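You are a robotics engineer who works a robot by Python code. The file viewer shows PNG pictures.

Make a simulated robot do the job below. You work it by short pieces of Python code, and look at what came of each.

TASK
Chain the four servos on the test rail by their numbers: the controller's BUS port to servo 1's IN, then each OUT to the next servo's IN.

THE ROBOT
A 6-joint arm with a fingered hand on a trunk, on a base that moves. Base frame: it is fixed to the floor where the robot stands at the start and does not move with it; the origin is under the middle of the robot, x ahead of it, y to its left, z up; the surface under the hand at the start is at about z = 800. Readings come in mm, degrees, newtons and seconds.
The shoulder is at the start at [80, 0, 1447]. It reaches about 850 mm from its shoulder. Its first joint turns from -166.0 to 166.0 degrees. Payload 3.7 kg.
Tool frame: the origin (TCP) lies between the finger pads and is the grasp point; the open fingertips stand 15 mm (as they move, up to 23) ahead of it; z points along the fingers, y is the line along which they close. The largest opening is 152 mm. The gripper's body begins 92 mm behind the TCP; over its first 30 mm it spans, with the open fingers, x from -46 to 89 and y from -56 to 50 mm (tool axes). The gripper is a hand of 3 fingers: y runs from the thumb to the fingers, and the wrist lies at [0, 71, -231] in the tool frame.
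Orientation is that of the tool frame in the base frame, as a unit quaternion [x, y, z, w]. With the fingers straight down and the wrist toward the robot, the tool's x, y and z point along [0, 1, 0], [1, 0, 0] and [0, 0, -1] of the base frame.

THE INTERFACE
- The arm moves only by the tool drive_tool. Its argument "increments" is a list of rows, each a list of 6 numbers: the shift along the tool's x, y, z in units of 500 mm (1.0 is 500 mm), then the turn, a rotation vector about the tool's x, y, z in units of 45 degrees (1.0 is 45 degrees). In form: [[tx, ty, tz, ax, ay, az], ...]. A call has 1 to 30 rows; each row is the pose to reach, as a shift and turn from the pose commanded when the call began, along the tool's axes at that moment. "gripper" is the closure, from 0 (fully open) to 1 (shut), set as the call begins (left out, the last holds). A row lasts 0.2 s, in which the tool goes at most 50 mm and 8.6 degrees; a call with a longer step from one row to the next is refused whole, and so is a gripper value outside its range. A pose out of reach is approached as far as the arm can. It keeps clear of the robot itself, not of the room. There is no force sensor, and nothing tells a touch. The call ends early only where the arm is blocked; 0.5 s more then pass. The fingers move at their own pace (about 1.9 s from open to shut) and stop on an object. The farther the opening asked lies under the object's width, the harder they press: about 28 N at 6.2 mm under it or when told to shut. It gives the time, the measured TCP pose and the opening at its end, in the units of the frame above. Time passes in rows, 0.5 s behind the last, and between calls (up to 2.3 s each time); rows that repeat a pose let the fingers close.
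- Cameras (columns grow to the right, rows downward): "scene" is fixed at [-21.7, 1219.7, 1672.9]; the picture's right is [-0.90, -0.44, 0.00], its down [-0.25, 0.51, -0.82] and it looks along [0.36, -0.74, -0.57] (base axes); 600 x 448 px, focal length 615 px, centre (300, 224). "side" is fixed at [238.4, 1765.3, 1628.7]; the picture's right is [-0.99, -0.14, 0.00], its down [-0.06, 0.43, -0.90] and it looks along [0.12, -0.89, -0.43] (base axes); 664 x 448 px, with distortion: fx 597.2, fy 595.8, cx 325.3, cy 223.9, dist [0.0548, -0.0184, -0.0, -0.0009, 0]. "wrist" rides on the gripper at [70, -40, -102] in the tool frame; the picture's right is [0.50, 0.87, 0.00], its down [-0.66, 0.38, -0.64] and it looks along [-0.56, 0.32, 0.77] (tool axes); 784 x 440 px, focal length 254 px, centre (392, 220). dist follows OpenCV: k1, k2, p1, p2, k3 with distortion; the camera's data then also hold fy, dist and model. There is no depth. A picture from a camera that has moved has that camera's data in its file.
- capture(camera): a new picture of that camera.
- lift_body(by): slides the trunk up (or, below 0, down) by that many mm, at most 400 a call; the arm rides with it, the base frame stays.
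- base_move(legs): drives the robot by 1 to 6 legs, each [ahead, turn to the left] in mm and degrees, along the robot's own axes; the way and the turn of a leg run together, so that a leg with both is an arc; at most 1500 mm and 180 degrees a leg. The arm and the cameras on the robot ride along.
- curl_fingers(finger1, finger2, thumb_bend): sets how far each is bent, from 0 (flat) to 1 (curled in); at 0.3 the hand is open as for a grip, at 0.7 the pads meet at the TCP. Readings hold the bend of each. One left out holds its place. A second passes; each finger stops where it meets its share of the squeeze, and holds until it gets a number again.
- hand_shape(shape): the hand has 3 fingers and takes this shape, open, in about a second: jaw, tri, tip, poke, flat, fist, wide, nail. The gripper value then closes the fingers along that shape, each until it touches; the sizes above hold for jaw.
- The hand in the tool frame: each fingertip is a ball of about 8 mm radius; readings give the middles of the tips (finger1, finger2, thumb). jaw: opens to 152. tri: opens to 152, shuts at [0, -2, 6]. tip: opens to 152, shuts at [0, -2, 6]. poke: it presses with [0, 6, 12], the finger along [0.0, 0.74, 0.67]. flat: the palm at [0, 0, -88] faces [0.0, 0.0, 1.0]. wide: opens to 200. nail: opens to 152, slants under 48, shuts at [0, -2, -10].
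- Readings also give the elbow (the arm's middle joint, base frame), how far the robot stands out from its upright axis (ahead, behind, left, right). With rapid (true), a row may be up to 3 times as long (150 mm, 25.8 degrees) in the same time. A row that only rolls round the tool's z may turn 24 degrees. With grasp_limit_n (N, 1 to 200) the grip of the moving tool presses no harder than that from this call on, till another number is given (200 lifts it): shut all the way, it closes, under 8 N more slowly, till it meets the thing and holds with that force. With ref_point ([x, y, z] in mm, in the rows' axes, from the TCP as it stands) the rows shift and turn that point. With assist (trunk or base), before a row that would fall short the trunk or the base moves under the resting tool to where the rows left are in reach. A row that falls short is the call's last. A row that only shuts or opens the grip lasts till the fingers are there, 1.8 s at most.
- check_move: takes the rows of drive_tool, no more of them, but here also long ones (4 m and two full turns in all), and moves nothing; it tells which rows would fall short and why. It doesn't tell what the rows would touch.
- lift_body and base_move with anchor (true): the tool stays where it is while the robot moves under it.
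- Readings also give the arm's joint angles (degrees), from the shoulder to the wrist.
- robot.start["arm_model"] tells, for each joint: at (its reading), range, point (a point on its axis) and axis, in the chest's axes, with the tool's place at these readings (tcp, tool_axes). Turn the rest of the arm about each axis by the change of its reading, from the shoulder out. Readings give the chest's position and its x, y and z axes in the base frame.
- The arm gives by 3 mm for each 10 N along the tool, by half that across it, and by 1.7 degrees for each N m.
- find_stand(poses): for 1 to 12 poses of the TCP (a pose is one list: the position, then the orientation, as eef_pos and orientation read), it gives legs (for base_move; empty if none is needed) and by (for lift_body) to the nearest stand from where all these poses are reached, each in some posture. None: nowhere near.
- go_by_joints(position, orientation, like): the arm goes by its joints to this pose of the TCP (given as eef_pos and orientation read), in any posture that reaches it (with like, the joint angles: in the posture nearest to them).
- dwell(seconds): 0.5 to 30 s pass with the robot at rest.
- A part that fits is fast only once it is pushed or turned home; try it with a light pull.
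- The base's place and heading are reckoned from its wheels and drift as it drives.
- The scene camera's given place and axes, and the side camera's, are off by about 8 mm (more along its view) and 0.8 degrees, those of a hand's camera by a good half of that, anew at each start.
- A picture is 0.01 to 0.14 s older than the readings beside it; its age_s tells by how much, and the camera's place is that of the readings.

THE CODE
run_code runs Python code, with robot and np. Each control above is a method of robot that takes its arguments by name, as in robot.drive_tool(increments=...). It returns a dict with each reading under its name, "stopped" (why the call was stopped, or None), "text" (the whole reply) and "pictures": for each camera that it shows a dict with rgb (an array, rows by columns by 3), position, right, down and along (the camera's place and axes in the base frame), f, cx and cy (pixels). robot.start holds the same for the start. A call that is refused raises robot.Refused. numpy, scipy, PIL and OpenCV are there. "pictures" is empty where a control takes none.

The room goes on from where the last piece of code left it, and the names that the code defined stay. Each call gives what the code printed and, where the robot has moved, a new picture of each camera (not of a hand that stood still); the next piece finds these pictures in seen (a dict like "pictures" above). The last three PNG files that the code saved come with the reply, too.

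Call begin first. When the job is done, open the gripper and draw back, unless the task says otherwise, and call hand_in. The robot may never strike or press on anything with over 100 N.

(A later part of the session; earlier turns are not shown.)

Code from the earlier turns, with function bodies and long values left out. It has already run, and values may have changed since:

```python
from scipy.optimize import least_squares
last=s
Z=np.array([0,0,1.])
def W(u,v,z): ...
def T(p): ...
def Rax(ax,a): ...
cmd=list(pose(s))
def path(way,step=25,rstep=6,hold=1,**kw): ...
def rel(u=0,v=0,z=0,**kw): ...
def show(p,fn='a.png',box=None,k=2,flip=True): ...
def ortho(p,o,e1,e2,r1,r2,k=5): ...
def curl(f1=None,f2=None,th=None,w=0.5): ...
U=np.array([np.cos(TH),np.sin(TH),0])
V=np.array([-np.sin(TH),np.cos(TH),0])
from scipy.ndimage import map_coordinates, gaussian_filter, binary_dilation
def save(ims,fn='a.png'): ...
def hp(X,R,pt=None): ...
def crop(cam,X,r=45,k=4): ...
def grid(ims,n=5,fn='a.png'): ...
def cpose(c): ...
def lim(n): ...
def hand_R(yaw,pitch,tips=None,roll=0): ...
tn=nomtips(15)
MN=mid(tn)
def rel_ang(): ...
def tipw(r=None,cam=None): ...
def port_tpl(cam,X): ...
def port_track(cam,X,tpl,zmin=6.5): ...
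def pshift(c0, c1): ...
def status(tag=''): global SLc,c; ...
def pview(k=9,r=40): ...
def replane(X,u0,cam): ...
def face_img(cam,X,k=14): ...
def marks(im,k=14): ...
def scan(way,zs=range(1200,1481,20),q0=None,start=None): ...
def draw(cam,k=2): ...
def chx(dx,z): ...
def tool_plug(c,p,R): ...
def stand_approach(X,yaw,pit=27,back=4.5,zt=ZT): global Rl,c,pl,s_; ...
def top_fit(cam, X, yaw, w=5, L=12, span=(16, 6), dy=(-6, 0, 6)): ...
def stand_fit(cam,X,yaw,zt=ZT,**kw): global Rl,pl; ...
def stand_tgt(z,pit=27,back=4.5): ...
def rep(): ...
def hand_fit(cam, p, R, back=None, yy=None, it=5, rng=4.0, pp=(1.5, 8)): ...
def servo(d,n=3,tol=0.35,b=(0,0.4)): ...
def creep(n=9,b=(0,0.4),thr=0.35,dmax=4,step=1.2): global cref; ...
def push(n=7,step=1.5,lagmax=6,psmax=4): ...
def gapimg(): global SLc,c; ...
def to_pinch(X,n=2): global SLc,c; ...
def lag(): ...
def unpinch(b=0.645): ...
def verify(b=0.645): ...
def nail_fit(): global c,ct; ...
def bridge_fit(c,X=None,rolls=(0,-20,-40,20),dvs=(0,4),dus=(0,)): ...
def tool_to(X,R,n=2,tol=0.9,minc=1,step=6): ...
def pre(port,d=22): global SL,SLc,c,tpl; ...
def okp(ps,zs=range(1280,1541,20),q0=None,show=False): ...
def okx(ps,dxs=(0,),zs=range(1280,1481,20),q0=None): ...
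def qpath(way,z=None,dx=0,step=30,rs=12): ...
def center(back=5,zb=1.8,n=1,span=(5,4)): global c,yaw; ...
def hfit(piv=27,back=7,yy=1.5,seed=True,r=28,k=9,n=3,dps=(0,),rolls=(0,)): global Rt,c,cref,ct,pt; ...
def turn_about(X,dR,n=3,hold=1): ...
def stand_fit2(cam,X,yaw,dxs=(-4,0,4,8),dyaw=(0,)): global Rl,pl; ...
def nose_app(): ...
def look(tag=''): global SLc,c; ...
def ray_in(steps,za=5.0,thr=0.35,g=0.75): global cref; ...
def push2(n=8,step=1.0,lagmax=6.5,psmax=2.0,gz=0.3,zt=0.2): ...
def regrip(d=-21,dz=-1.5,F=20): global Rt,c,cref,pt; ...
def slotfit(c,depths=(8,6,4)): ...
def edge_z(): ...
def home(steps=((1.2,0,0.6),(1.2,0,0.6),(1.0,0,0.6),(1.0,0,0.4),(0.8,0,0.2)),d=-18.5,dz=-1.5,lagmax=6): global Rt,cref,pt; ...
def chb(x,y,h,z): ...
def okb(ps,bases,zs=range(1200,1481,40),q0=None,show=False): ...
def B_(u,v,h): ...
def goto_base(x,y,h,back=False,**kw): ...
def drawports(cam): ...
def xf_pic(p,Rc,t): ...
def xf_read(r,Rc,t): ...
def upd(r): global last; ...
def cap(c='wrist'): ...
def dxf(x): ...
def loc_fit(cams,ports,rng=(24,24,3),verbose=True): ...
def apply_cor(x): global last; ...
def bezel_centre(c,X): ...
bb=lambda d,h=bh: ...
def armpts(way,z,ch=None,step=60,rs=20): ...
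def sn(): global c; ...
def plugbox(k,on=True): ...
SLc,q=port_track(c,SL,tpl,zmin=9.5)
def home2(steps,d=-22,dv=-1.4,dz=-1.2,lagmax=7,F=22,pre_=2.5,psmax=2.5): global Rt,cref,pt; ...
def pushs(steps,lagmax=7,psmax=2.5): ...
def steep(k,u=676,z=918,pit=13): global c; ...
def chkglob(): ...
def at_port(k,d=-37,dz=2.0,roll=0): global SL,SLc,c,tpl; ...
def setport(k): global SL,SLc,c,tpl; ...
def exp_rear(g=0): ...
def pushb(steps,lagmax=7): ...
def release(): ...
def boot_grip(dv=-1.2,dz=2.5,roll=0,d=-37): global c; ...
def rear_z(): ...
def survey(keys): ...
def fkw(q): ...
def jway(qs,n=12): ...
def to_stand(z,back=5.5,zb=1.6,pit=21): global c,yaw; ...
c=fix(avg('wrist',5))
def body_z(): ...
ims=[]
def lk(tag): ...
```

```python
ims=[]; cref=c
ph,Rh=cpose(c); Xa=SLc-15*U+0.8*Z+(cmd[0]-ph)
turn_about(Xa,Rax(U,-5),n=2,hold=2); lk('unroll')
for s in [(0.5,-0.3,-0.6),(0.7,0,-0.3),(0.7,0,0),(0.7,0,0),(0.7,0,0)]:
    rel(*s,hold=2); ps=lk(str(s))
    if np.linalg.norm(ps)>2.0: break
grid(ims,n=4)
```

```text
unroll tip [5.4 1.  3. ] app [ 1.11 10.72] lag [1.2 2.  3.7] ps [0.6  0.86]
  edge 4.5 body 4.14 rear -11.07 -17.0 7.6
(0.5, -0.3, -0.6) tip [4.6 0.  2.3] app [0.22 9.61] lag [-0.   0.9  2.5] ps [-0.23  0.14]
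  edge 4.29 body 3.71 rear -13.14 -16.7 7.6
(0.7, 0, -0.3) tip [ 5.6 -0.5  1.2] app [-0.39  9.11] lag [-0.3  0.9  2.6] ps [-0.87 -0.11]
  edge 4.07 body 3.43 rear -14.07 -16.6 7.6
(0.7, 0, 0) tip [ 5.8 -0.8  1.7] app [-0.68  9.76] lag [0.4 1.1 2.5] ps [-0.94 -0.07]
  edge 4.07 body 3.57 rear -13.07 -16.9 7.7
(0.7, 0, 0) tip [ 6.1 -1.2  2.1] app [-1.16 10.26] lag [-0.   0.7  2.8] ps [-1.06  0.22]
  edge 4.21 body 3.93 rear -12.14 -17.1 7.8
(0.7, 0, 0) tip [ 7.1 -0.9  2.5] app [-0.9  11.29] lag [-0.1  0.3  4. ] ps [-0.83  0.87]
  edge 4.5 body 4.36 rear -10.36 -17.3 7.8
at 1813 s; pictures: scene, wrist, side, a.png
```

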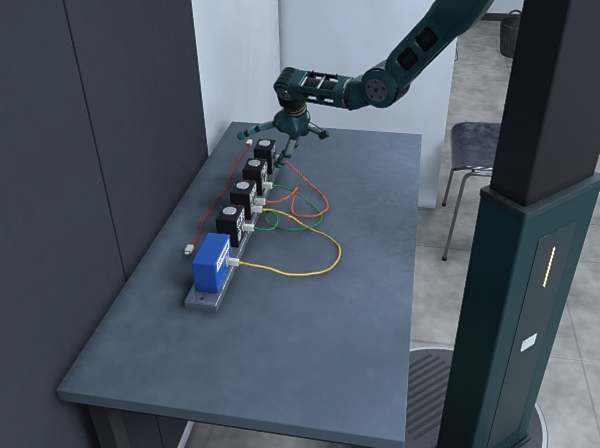

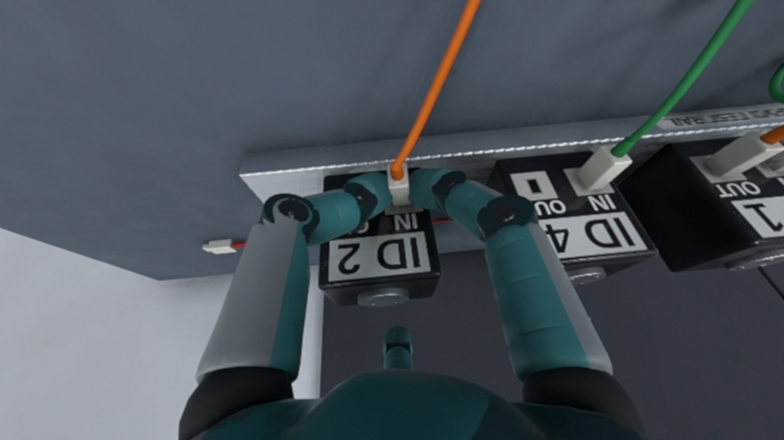

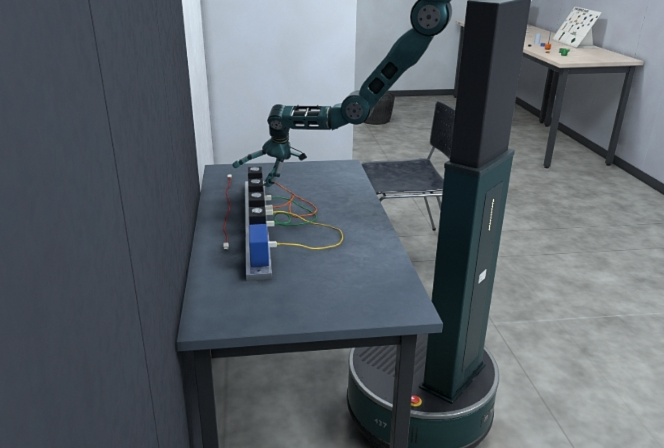

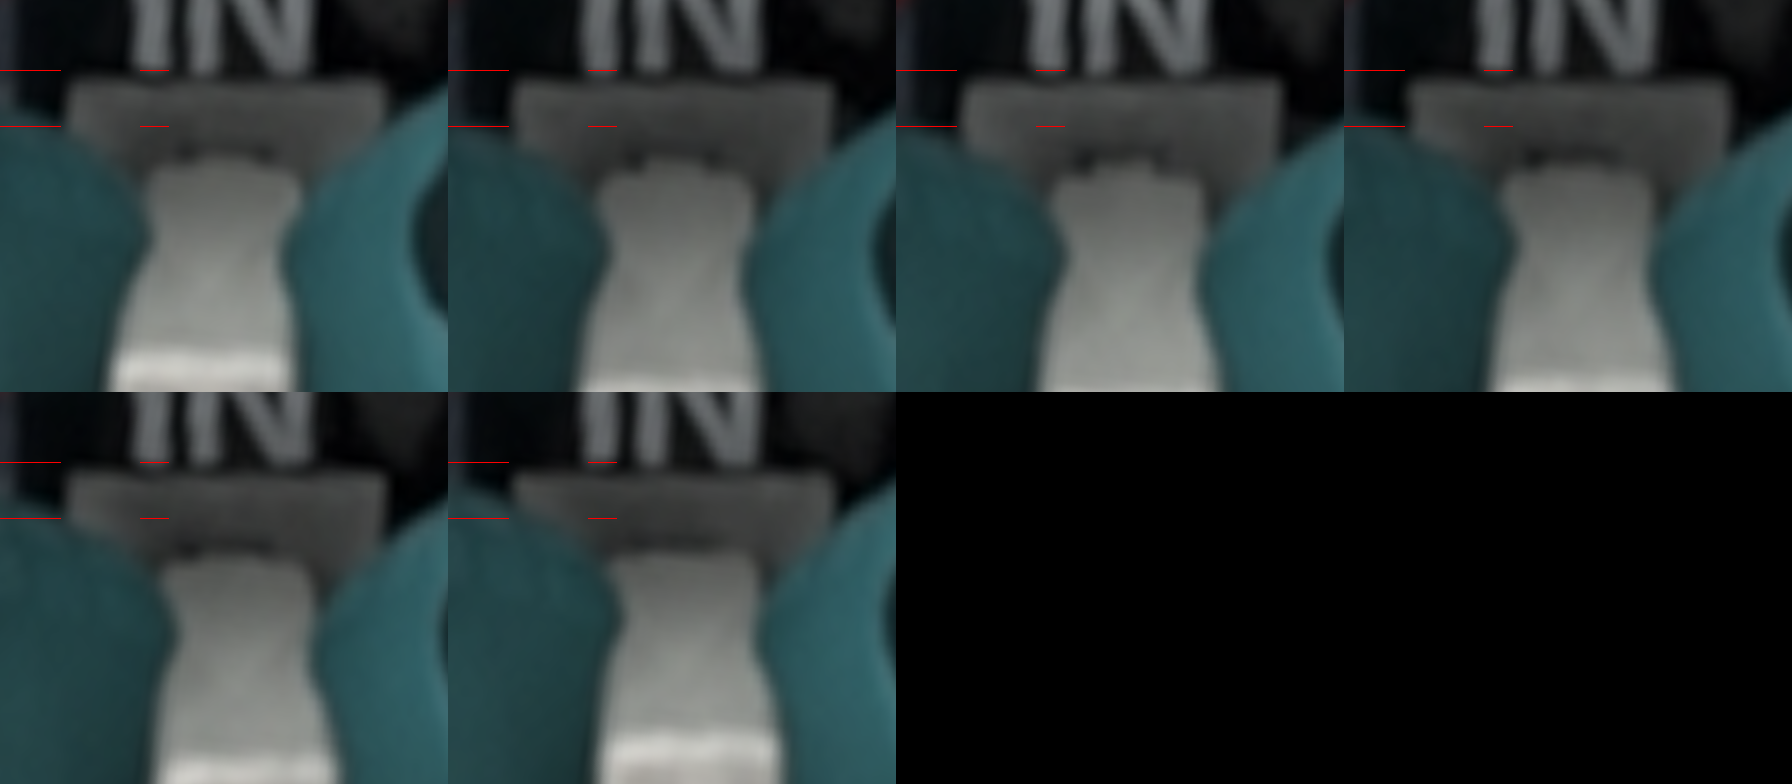

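```python
ims=[]; cref=c
rel(0,0.3,-1.6,hold=2); lk('down'); rel(0,0.2,-1.4,hold=2); lk('down')
lim(13); curl(0.75,None,0.686,w=0); lk('13N')
grid(ims,n=4); show(c,'b.png',box=(350,150,460,240),k=8)
```

```text
down tip [ 7.3 -0.8  1.1] app [-0.82  9.99] lag [-0.4 -0.3  3.4] ps [-0.2  -0.92]
  edge 4.21 body 3.79 rear -12.86 -17.0 7.7
down tip [ 7.  -0.9  0.1] app [-0.81  8.77] lag [-0.3  0.1  4.4] ps [-0.42 -1.72]
  edge 4.0 body 3.14 rear -15.14 -16.7 7.7
bend [0.67, 0.0, 0.68] tips [[11.8, 6.9, 7.9], [-98.8, 56.5, -13.7], [0.4, -11.8, 6.7]]
13N tip [ 7.5 -0.5 -0.4] app [-0.48  8.63] lag [0.2 0.5 4. ] ps [-0.93 -2.1 ]
  edge 3.79 body 3.07 rear -15.29 -16.7 7.5
at 1816 s; pictures: scene, wrist, side, a.png, b.png
```

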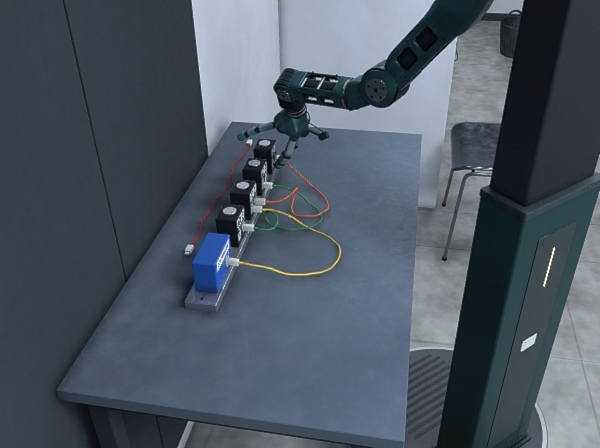

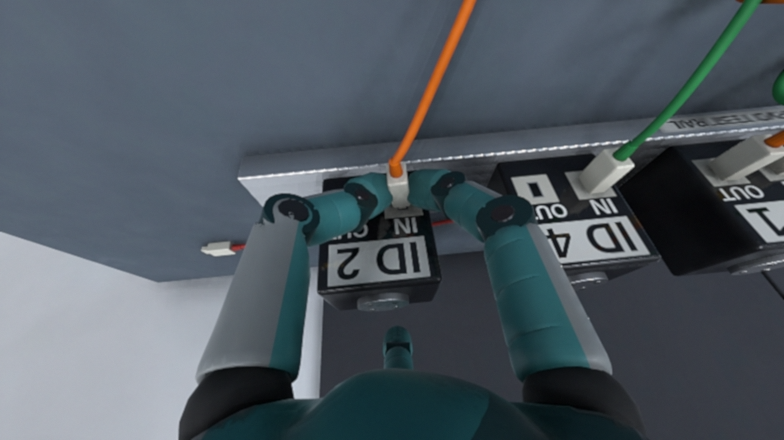

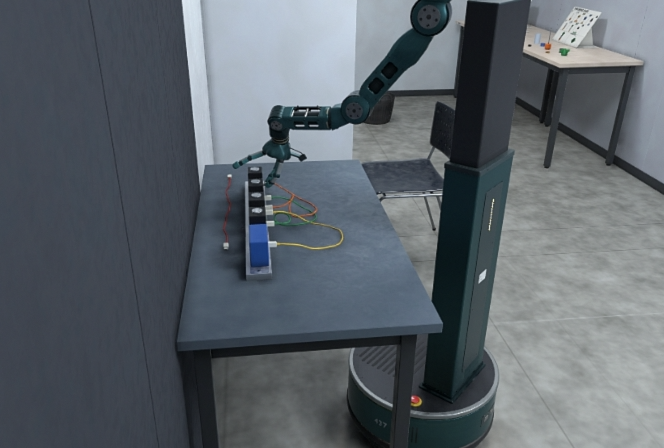

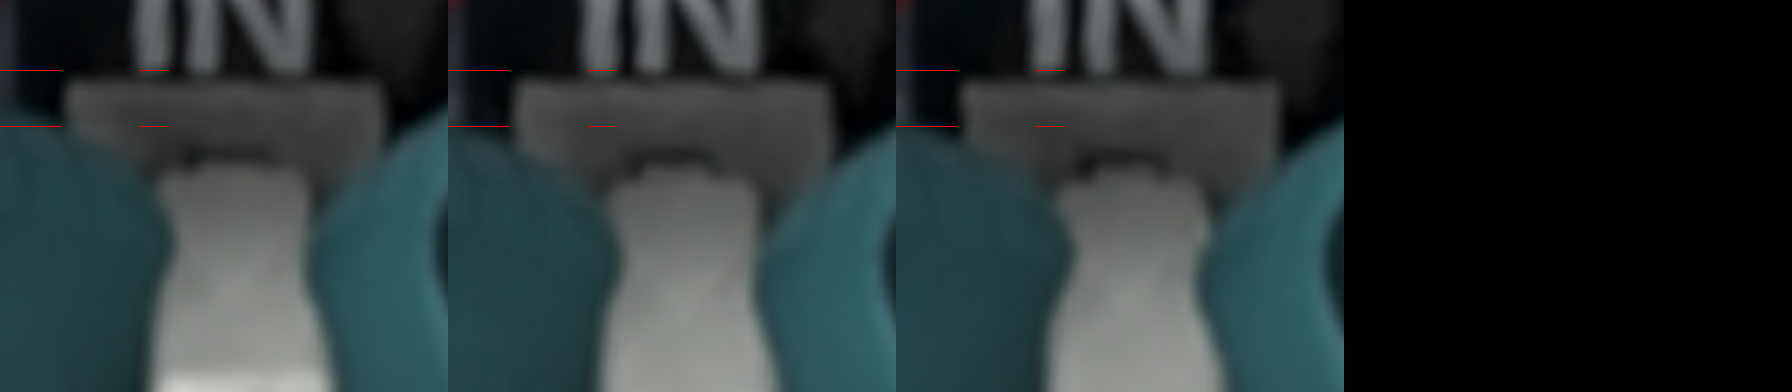

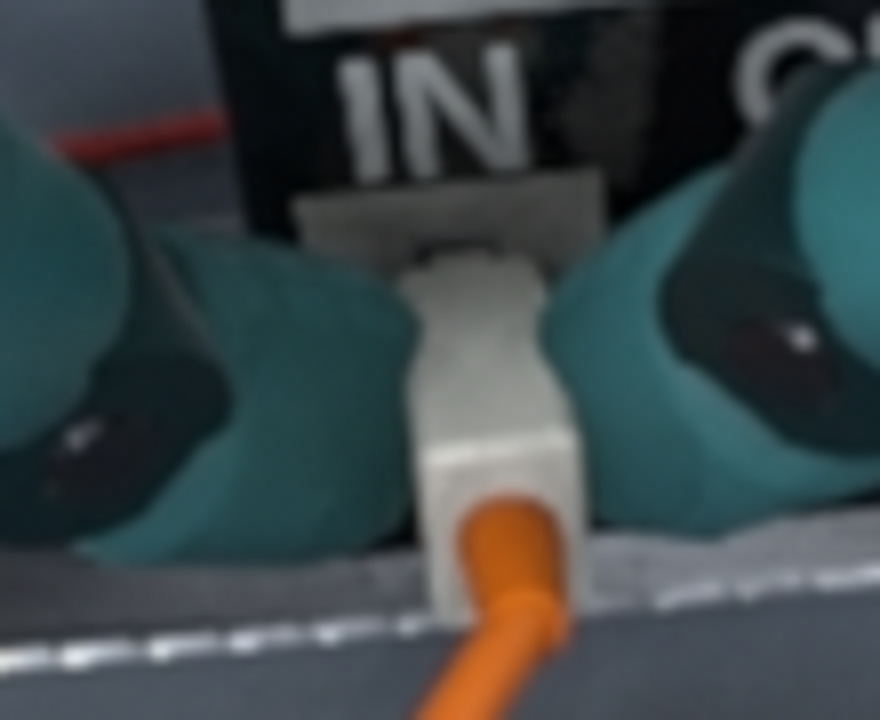

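```python
ims=[]; cref=c; print(T(c['position']-SLc))
def gap_est():
    cam=T(c['position']-SLc); b,r=body_z(),rear_z()
    if b>4.6: b=edge_z()
    def app(u,z): return z+(cam[2]-z)/(cam[0]-u)*(0-u)*1.0 if False else z-(cam[2]-z)/(-cam[0]+u)*(-u)
    def f(x):
        g,th=x; d=8-g; pv=np.array([d*0.5,-0.1]); ax=np.array([np.cos(th),-np.sin(th)]); up=np.array([np.sin(th),np.cos(th)])
        A=pv-ax*(g+d*0.5)+up*6.85; B=pv-ax*(g+d*0.5+24)+up*6.7
        return [app(*A)-b,app(*B)-r]
    x=least_squares(f,[4,0]).x; return round(x[0],1),round(np.degrees(x[1]),1)
print(gap_est())
for i in range(7):
    g,th=gap_est()
    rel(0.9,0.1 if i<2 else 0,float(np.clip(-0.15*(th-0.5),-0.6,0.6)),hold=2); ps=lk(f'p{i}'); print('     gap,tilt',gap_est())
    L=(lag()[0]+T(cpose(c)[0]-cmd[0])[0])/2
    if np.linalg.norm(ps)>3.0 or L<-5 or gap_est()[0]<3: break
grid(ims,n=4)
```

```text
[-128.57   -8.66   83.53]
(np.float64(6.8), np.float64(2.7))
p0 tip [ 6.9 -0.4 -0.1] app [-0.32  8.54] lag [-1.2 -0.4  4.1] ps [ 0.16 -0.14]
  edge 3.93 body 2.93 rear -15.79 -16.6 7.5
     gap,tilt (np.float64(6.8), np.float64(2.1))
p1 tip [ 7.  -0.3 -0.3] app [-0.29  8.47] lag [-2.  -0.5  4.2] ps [ 0.16 -0.12]
  edge 3.93 body 2.93 rear -15.86 -16.6 7.5
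     gap,tilt (np.float64(6.7), np.float64(1.9))
p2 tip [ 7.6 -0.6 -0.4] app [-0.62  8.74] lag [-1.6 -0.   4.2] ps [ 0.06 -0.28]
  edge 3.86 body 3.14 rear -15.43 -16.7 7.5
     gap,tilt (np.float64(6.5), np.float64(2.3))
p3 tip [ 8.1 -0.8 -0.3] app [-0.87  9.04] lag [-2.1 -0.2  4.5] ps [-0.07 -0.22]
  edge 3.93 body 3.0 rear -14.93 -16.8 7.5
     gap,tilt (np.float64(7.2), np.float64(3.8))
p4 tip [13.   0.1 -1.5] app [-0.25 10.66] lag [0.6 1.  4.9] ps [-0.05 -0.12]
  edge 4.36 body 4.21 rear -12.14 -17.7 5.7
     gap,tilt (np.float64(6.1), np.float64(6.7))
p5 tip [12.3 -0.1 -1.1] app [-0.43 10.75] lag [-0.2  1.6  5.2] ps [-0.1  -0.41]
  edge 4.14 body 4.07 rear -12.57 -17.6 5.7
     gap,tilt (np.float64(6.2), np.float64(6.3))
p6 tip [12.3 -0.1 -1.6] app [-0.44 10.22] lag [-0.8  0.5  5.8] ps [ 0.27 -0.61]
  edge 4.07 body 4.07 rear -13.14 -17.4 5.2
     gap,tilt (np.float64(5.8), np.float64(5.0))
at 1821 s; pictures: scene, wrist, side, a.png
```

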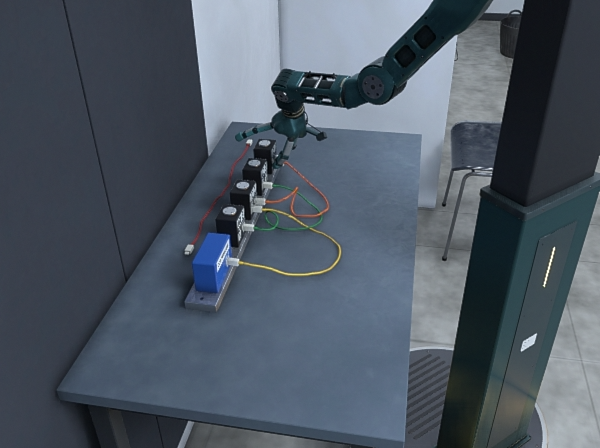

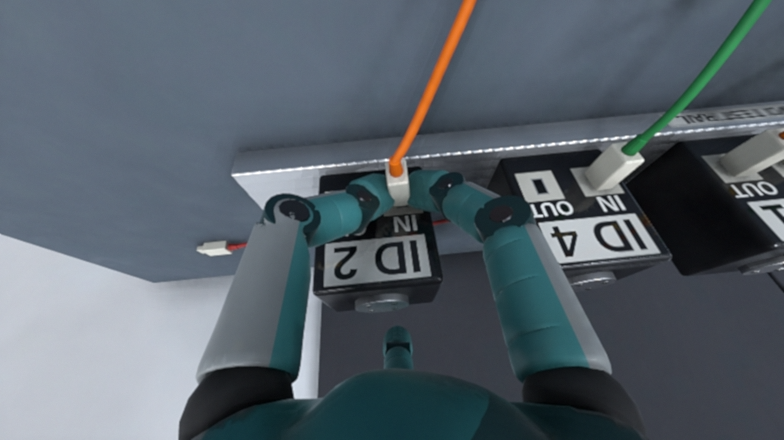

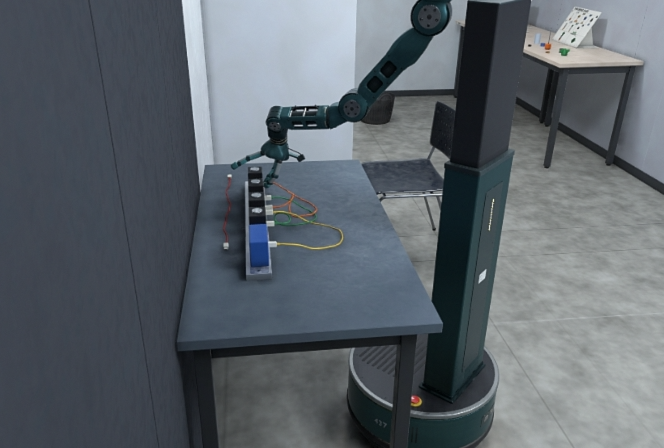

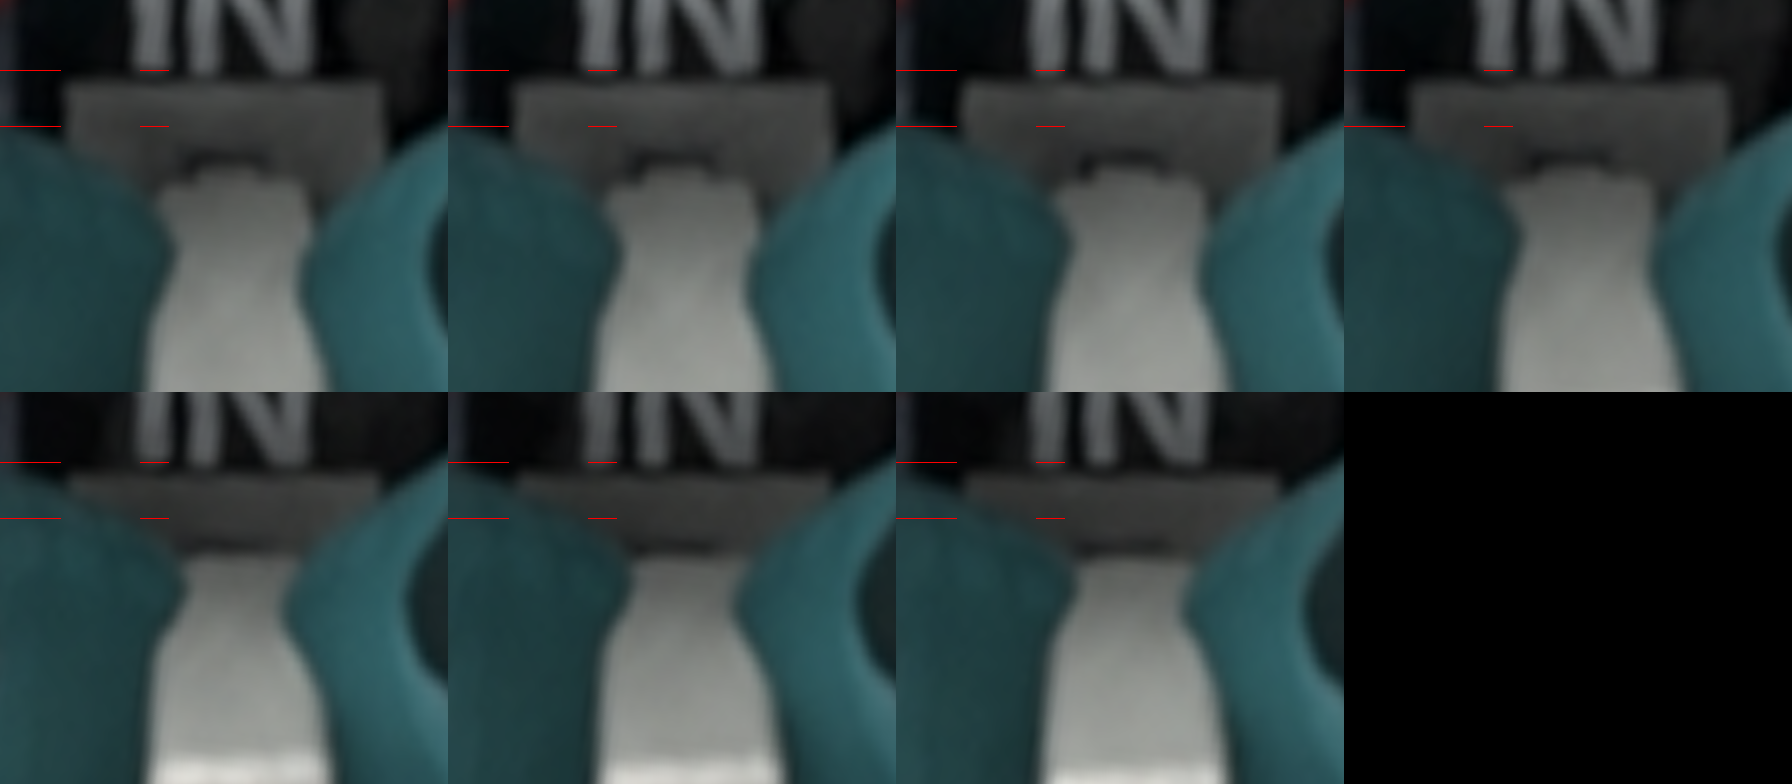

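```python
ims=[]
rel(-0.5,0,1.5,hold=2); lk('relax')
lim(4); curl(0.66,None,0.66,w=0); lk('open'); print(gap_est())
grid(ims,n=4); show(c,'b.png',box=(350,150,460,240),k=8)
```

```text
relax tip [12.2 -0.2 -0.9] app [-0.47 10.82] lag [-0.3  0.5  4.8] ps [-0.23  0.22]
  edge 4.21 body 0.57 rear -11.93 -17.6 5.2
bend [0.66, 0.0, 0.66] tips [[12.0, 6.4, 8.0], [-98.8, 56.5, -13.7], [0.4, -16.4, 5.8]]
open tip [13.3 -0.3 -1.3] app [-0.66 10.98] lag [ 0.9 -0.6  3.9] ps [-0.02 -0.91]
  edge 4.14 body 3.86 rear -12.5 -17.6 11.4
(np.float64(6.7), np.float64(6.9))
at 1823 s; pictures: scene, wrist, side, a.png, b.png
```

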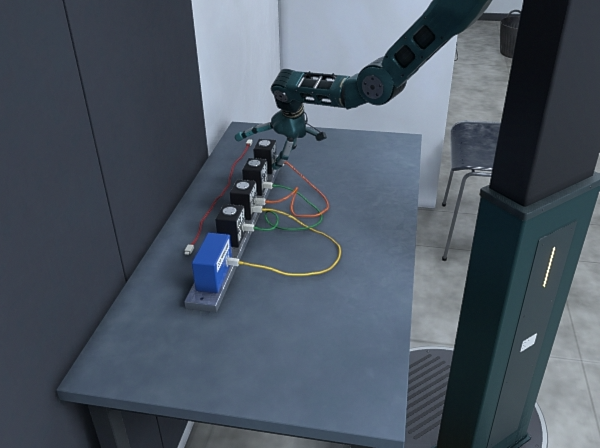

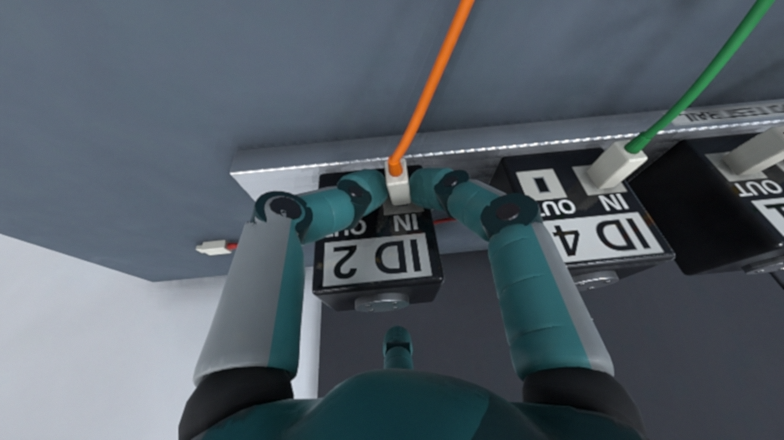

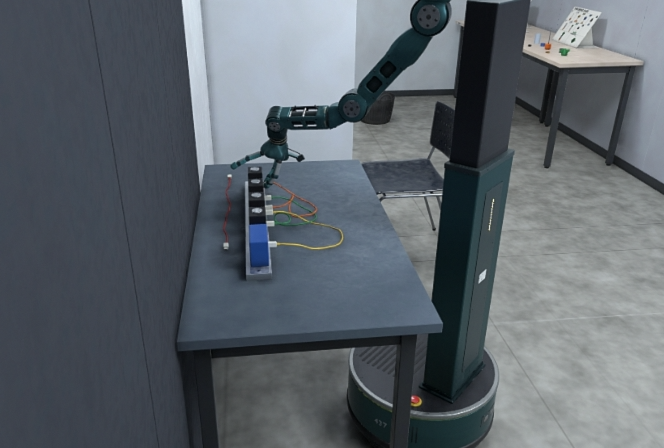

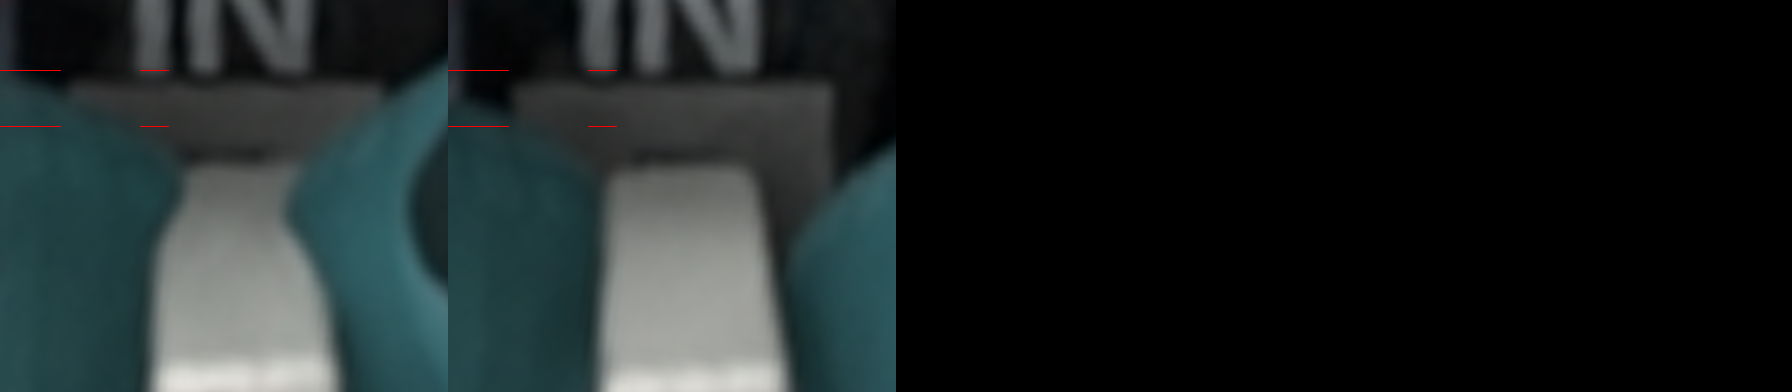

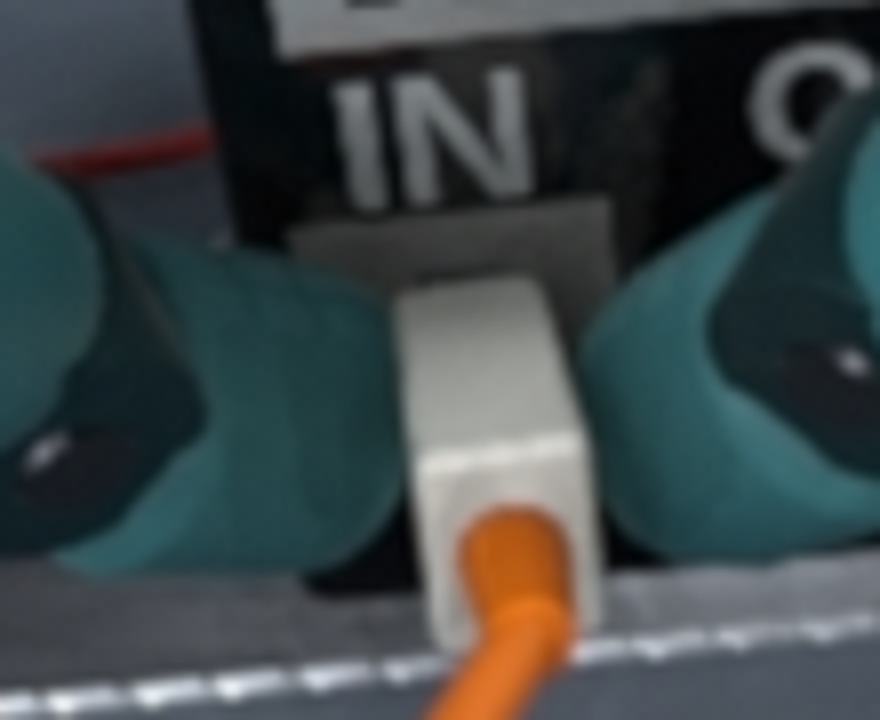

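```python
ims=[]
lim(200); curl(0.642,None,0.645,w=0); ims.append(gapimg()); print(gap_est(),lag())
ph,Rh=cpose(c); print('pinch',T(ph+Rh@MN-SLc))
rel(-8,0,1,step=3,hold=1); ims.append(gapimg()); print(gap_est(),lag())
ph,Rh=cpose(c); p,R=hp(SLc+W(-38,-1.5,6),hand_R(0,22,tn,0),MN); path([(p+(cmd[0]-ph),R)],step=4,rstep=2,hold=2)
ims.append(gapimg()); print(gap_est(),lag())
grid(ims,n=4); show(c,'b.png',box=(350,150,460,240),k=8)
```

```text
bend [0.64, 0.0, 0.64] tips [[18.1, 9.7, 6.3], [-98.8, 56.5, -13.7], [-0.5, -19.7, 5.7]]
(np.float64(6.0), np.float64(6.1)) [ 1.2 -0.1  3.7]
pinch [-11.86  -3.57   4.42]
(np.float64(6.6), np.float64(6.8)) [0.8 0.1 2.7]
(np.float64(6.8), np.float64(6.8)) [ 3.4 -0.2  2.9]
at 1827 s; pictures: scene, wrist, side, a.png, b.png
```

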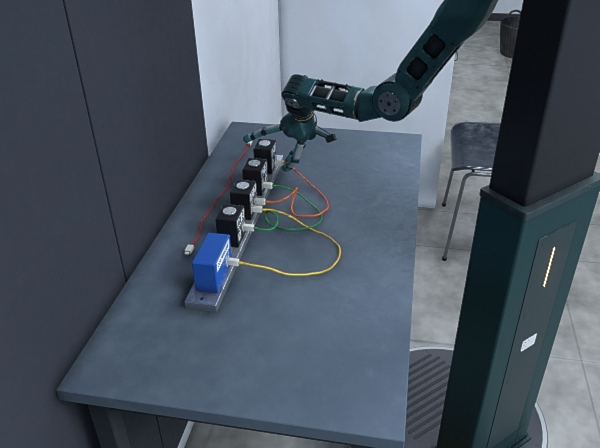

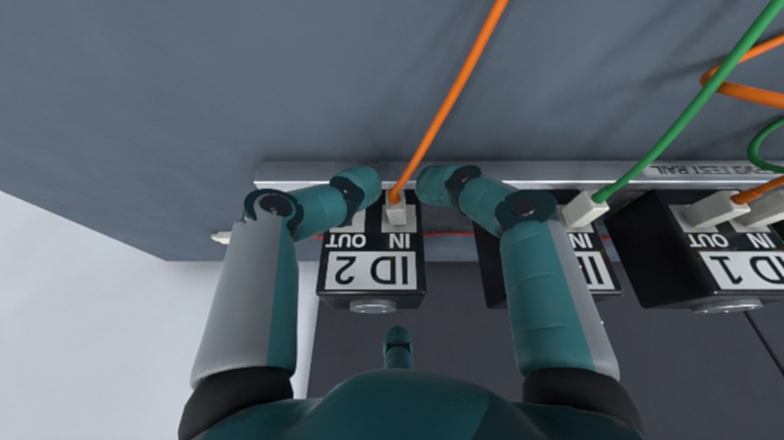

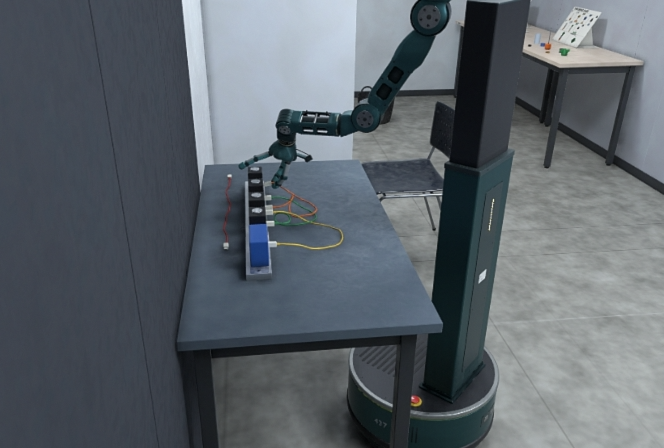

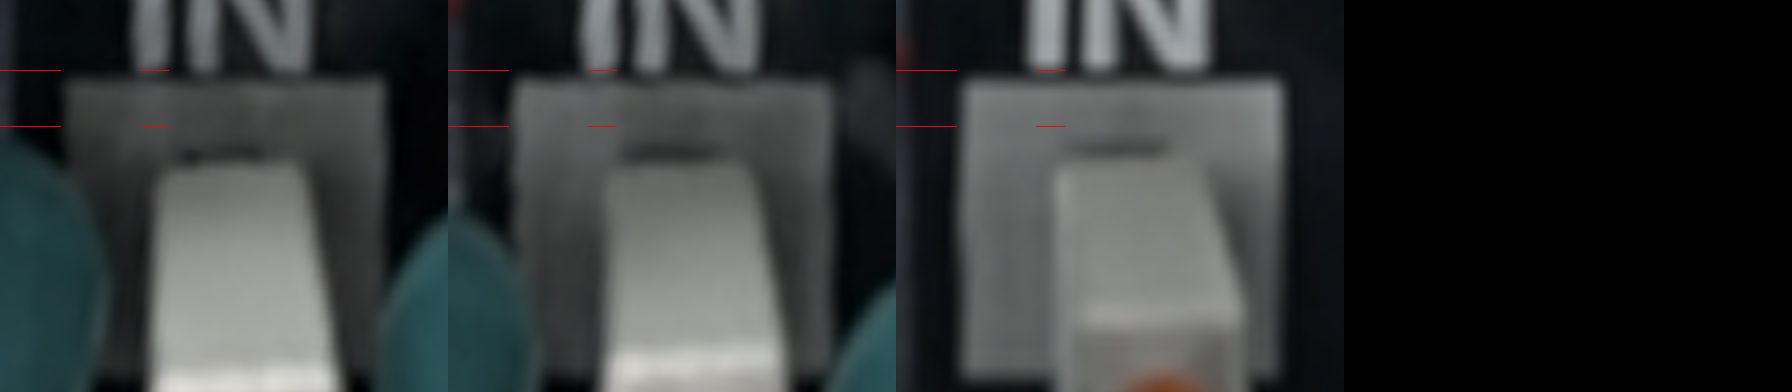

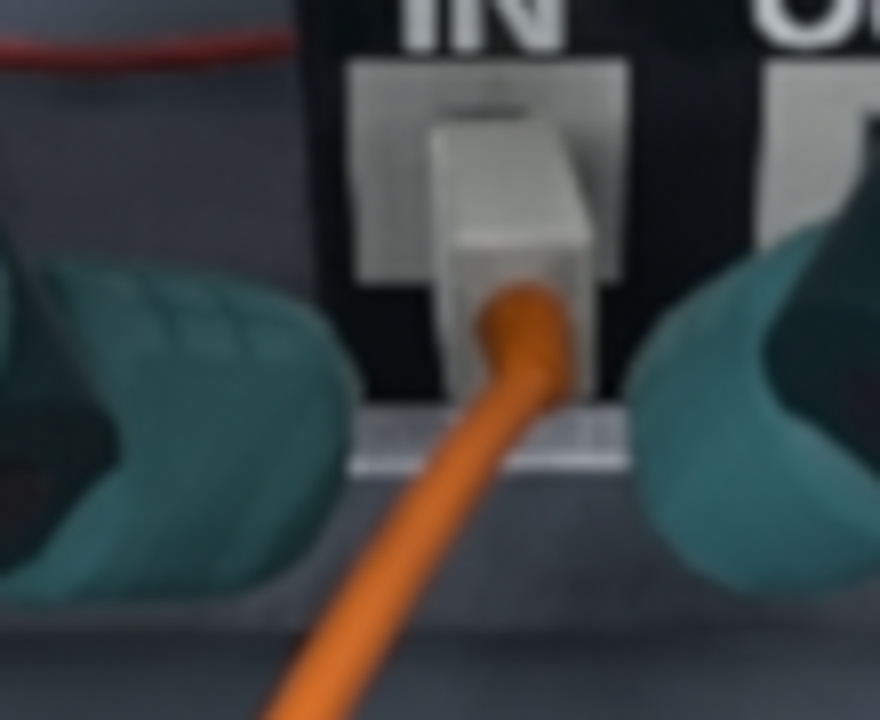

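```python
curl(0.655,None,0.655,w=0)
to_pinch(W(-24.5,-3.3,4.6),n=3); ims=[gapimg()]; i2=[crop(c,SLc-20*U,r=40,k=6)]
curl(0.664,None,0.664,w=0); lim(8); curl(0.70,None,0.684,w=0); ims.append(gapimg()); i2.append(crop(c,SLc-20*U,r=40,k=6)); print(gap_est(),lag(),last['opening'])
grid(ims,n=4); save(i2,'b.png')
```

```text
bend [0.65, 0.0, 0.65] tips [[16.1, 8.9, 6.2], [-98.8, 56.5, -13.7], [0.3, -17.9, 5.5]]
to_pinch [12.3 -1.1 -0.6] 0.14
to_pinch [ 1.  -0.1 -0.6] 0.16
to_pinch [-0.1 -0.2  1. ] 0.16
bend [0.66, 0.0, 0.66] tips [[13.9, 7.5, 6.2], [-98.8, 56.5, -13.7], [0.0, -16.0, 5.9]]
bend [0.65, 0.0, 0.69] tips [[13.4, 6.9, 9.3], [-98.8, 56.5, -13.7], [0.3, -12.9, 6.8]]
(np.float64(6.2), np.float64(3.3)) [-0.9  1.5  0.8] 8.0
at 1833 s; pictures: scene, wrist, side, a.png, b.png
```

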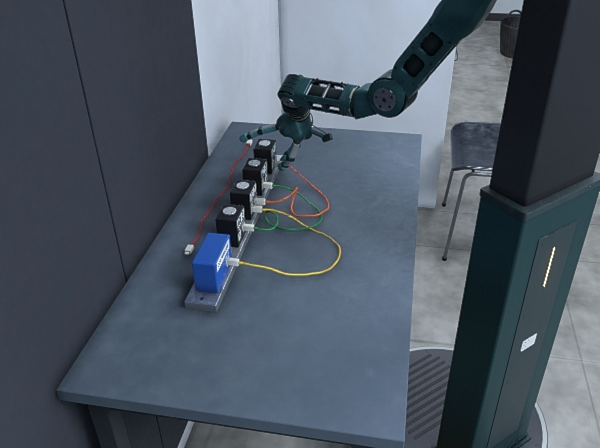

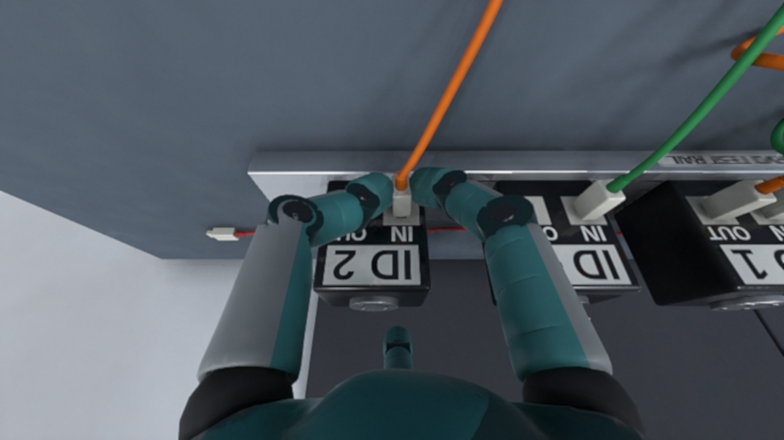

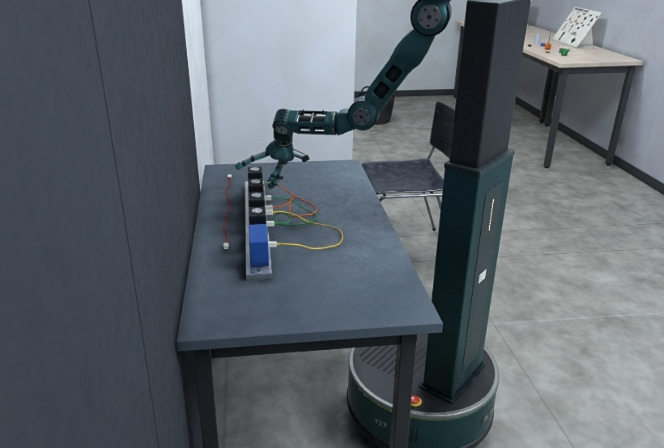

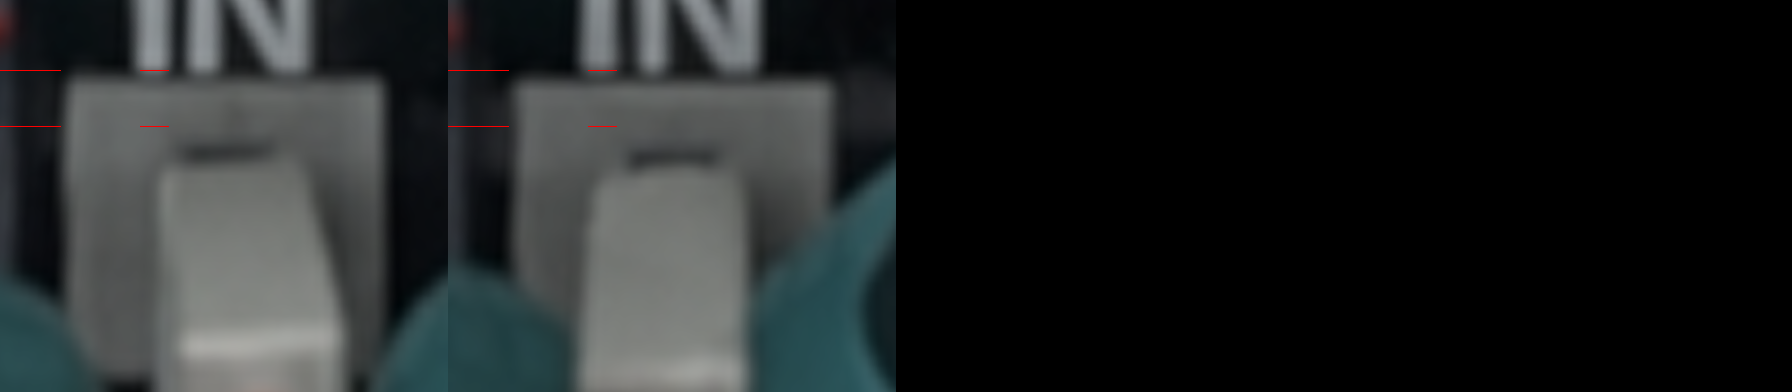

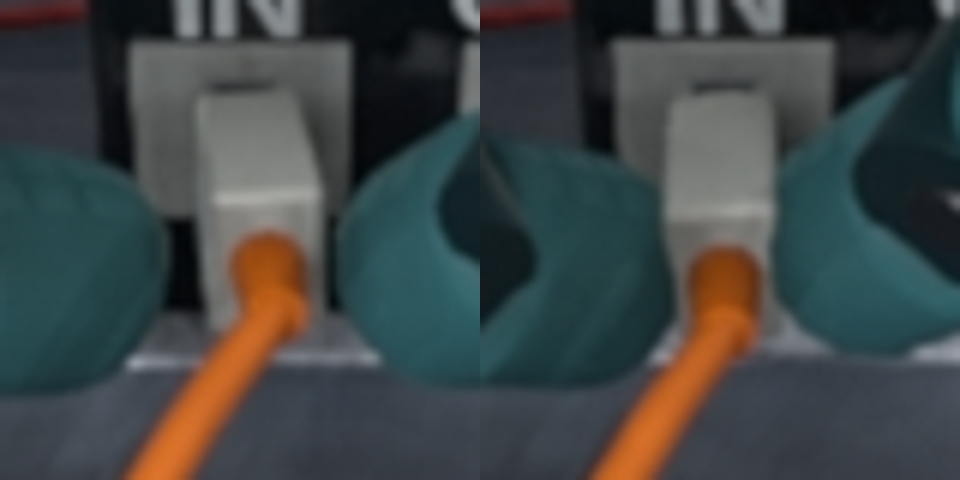

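```python
def side_est():
    # lateral place of the plug's rear top edge, relative to a straight plug (mm, + = left)
    r=rear_z(); g=ortho(c,SLc,-V,-Z,(-16,16),(-16,24),k=14).astype(float).min(2); y=int((16-r-1.0)*14); row=gaussian_filter(g[y-5:y+5].mean(0),2); d=np.gradient(row); vv=16-np.arange(len(row))/14
    l=vv[(vv>1)&(vv<12)][np.argmax(d[(vv>1)&(vv<12)])]; rr=vv[(vv<-1)&(vv>-12)][np.argmin(d[(vv<-1)&(vv>-12)])]
    cam=T(c['position']-SLc); k=(-cam[0]-27)/-cam[0]; return round(cam[1]+((l+rr)/2-cam[1])*k,1)
def pushl(n,step=1.0,lagmax=6,gmin=0.6):
    ims=[]; gapimg(); g,th=gap_est(); sv=side_est(); o0=last['opening']
    for i in range(n):
        rel(step,float(np.clip(-0.35*sv,-0.5,0.5)),float(np.clip(-0.18*(th-0.5),-0.6,0.6)),hold=2); ims.append(gapimg()); g,th=gap_est(); sv=side_est()
        L=(lag()+T(cpose(c)[0]-cmd[0]))/2; ph,Rh=cpose(c)
        print(i,'gap',g,'tilt',th,'side',sv,'edge',edge_z(),'lag',L.round(1),'pinch',T(ph+Rh@MN-SLc).round(1),last['opening'])
        if L[0]<-lagmax or abs(last['opening']-o0)>1.5 or (g<gmin and L[0]<-5): break
    return ims
rel(2.0,0,-0.3,hold=1); lim(20); curl(0.78,None,0.686); ims=[gapimg()]; print(gap_est(),side_est(),lag(),last['opening'])
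ims+=pushl(7)
grid(ims,n=4)
```

```text
bend [0.67, 0.0, 0.67] tips [[10.8, 5.8, 7.3], [-98.8, 56.5, -13.7], [1.1, -11.6, 4.8]]
(np.float64(6.1), np.float64(6.9)) -1.7 [0.9 1.2 1.4] 6.6
0 gap 6.6 tilt 7.5 side -1.6 edge 4.43 lag [0.  0.4 1.8] pinch [-22.8  -3.3   5.1] 6.6
1 gap 6.5 tilt 6.1 side -1.3 edge 4.36 lag [-0.8 -0.6  3.1] pinch [-22.9  -3.    4.7] 6.7
2 gap 6.8 tilt 5.5 side -0.8 edge 4.21 lag [-2.3 -1.   2.7] pinch [-23.9  -2.5   5. ] 6.7
3 gap 6.4 tilt 5.5 side -0.5 edge 4.29 lag [-2.9 -0.9  3.4] pinch [-23.6  -2.1   4.9] 6.7
4 gap 6.2 tilt 3.5 side -0.4 edge 4.07 lag [-3.  -0.2  3.4] pinch [-22.2  -2.    3.4] 6.7
5 gap 5.7 tilt 3.5 side 0.1 edge 4.21 lag [-3.8  0.   4.1] pinch [-22.   -1.6   3.6] 6.7
6 gap 4.1 tilt 11.5 side -1.2 edge 6.36 lag [1.2 1.2 2.8] pinch [-16.2  -0.7   2.9] 2.0
at 1841 s; pictures: scene, wrist, side, a.png
```

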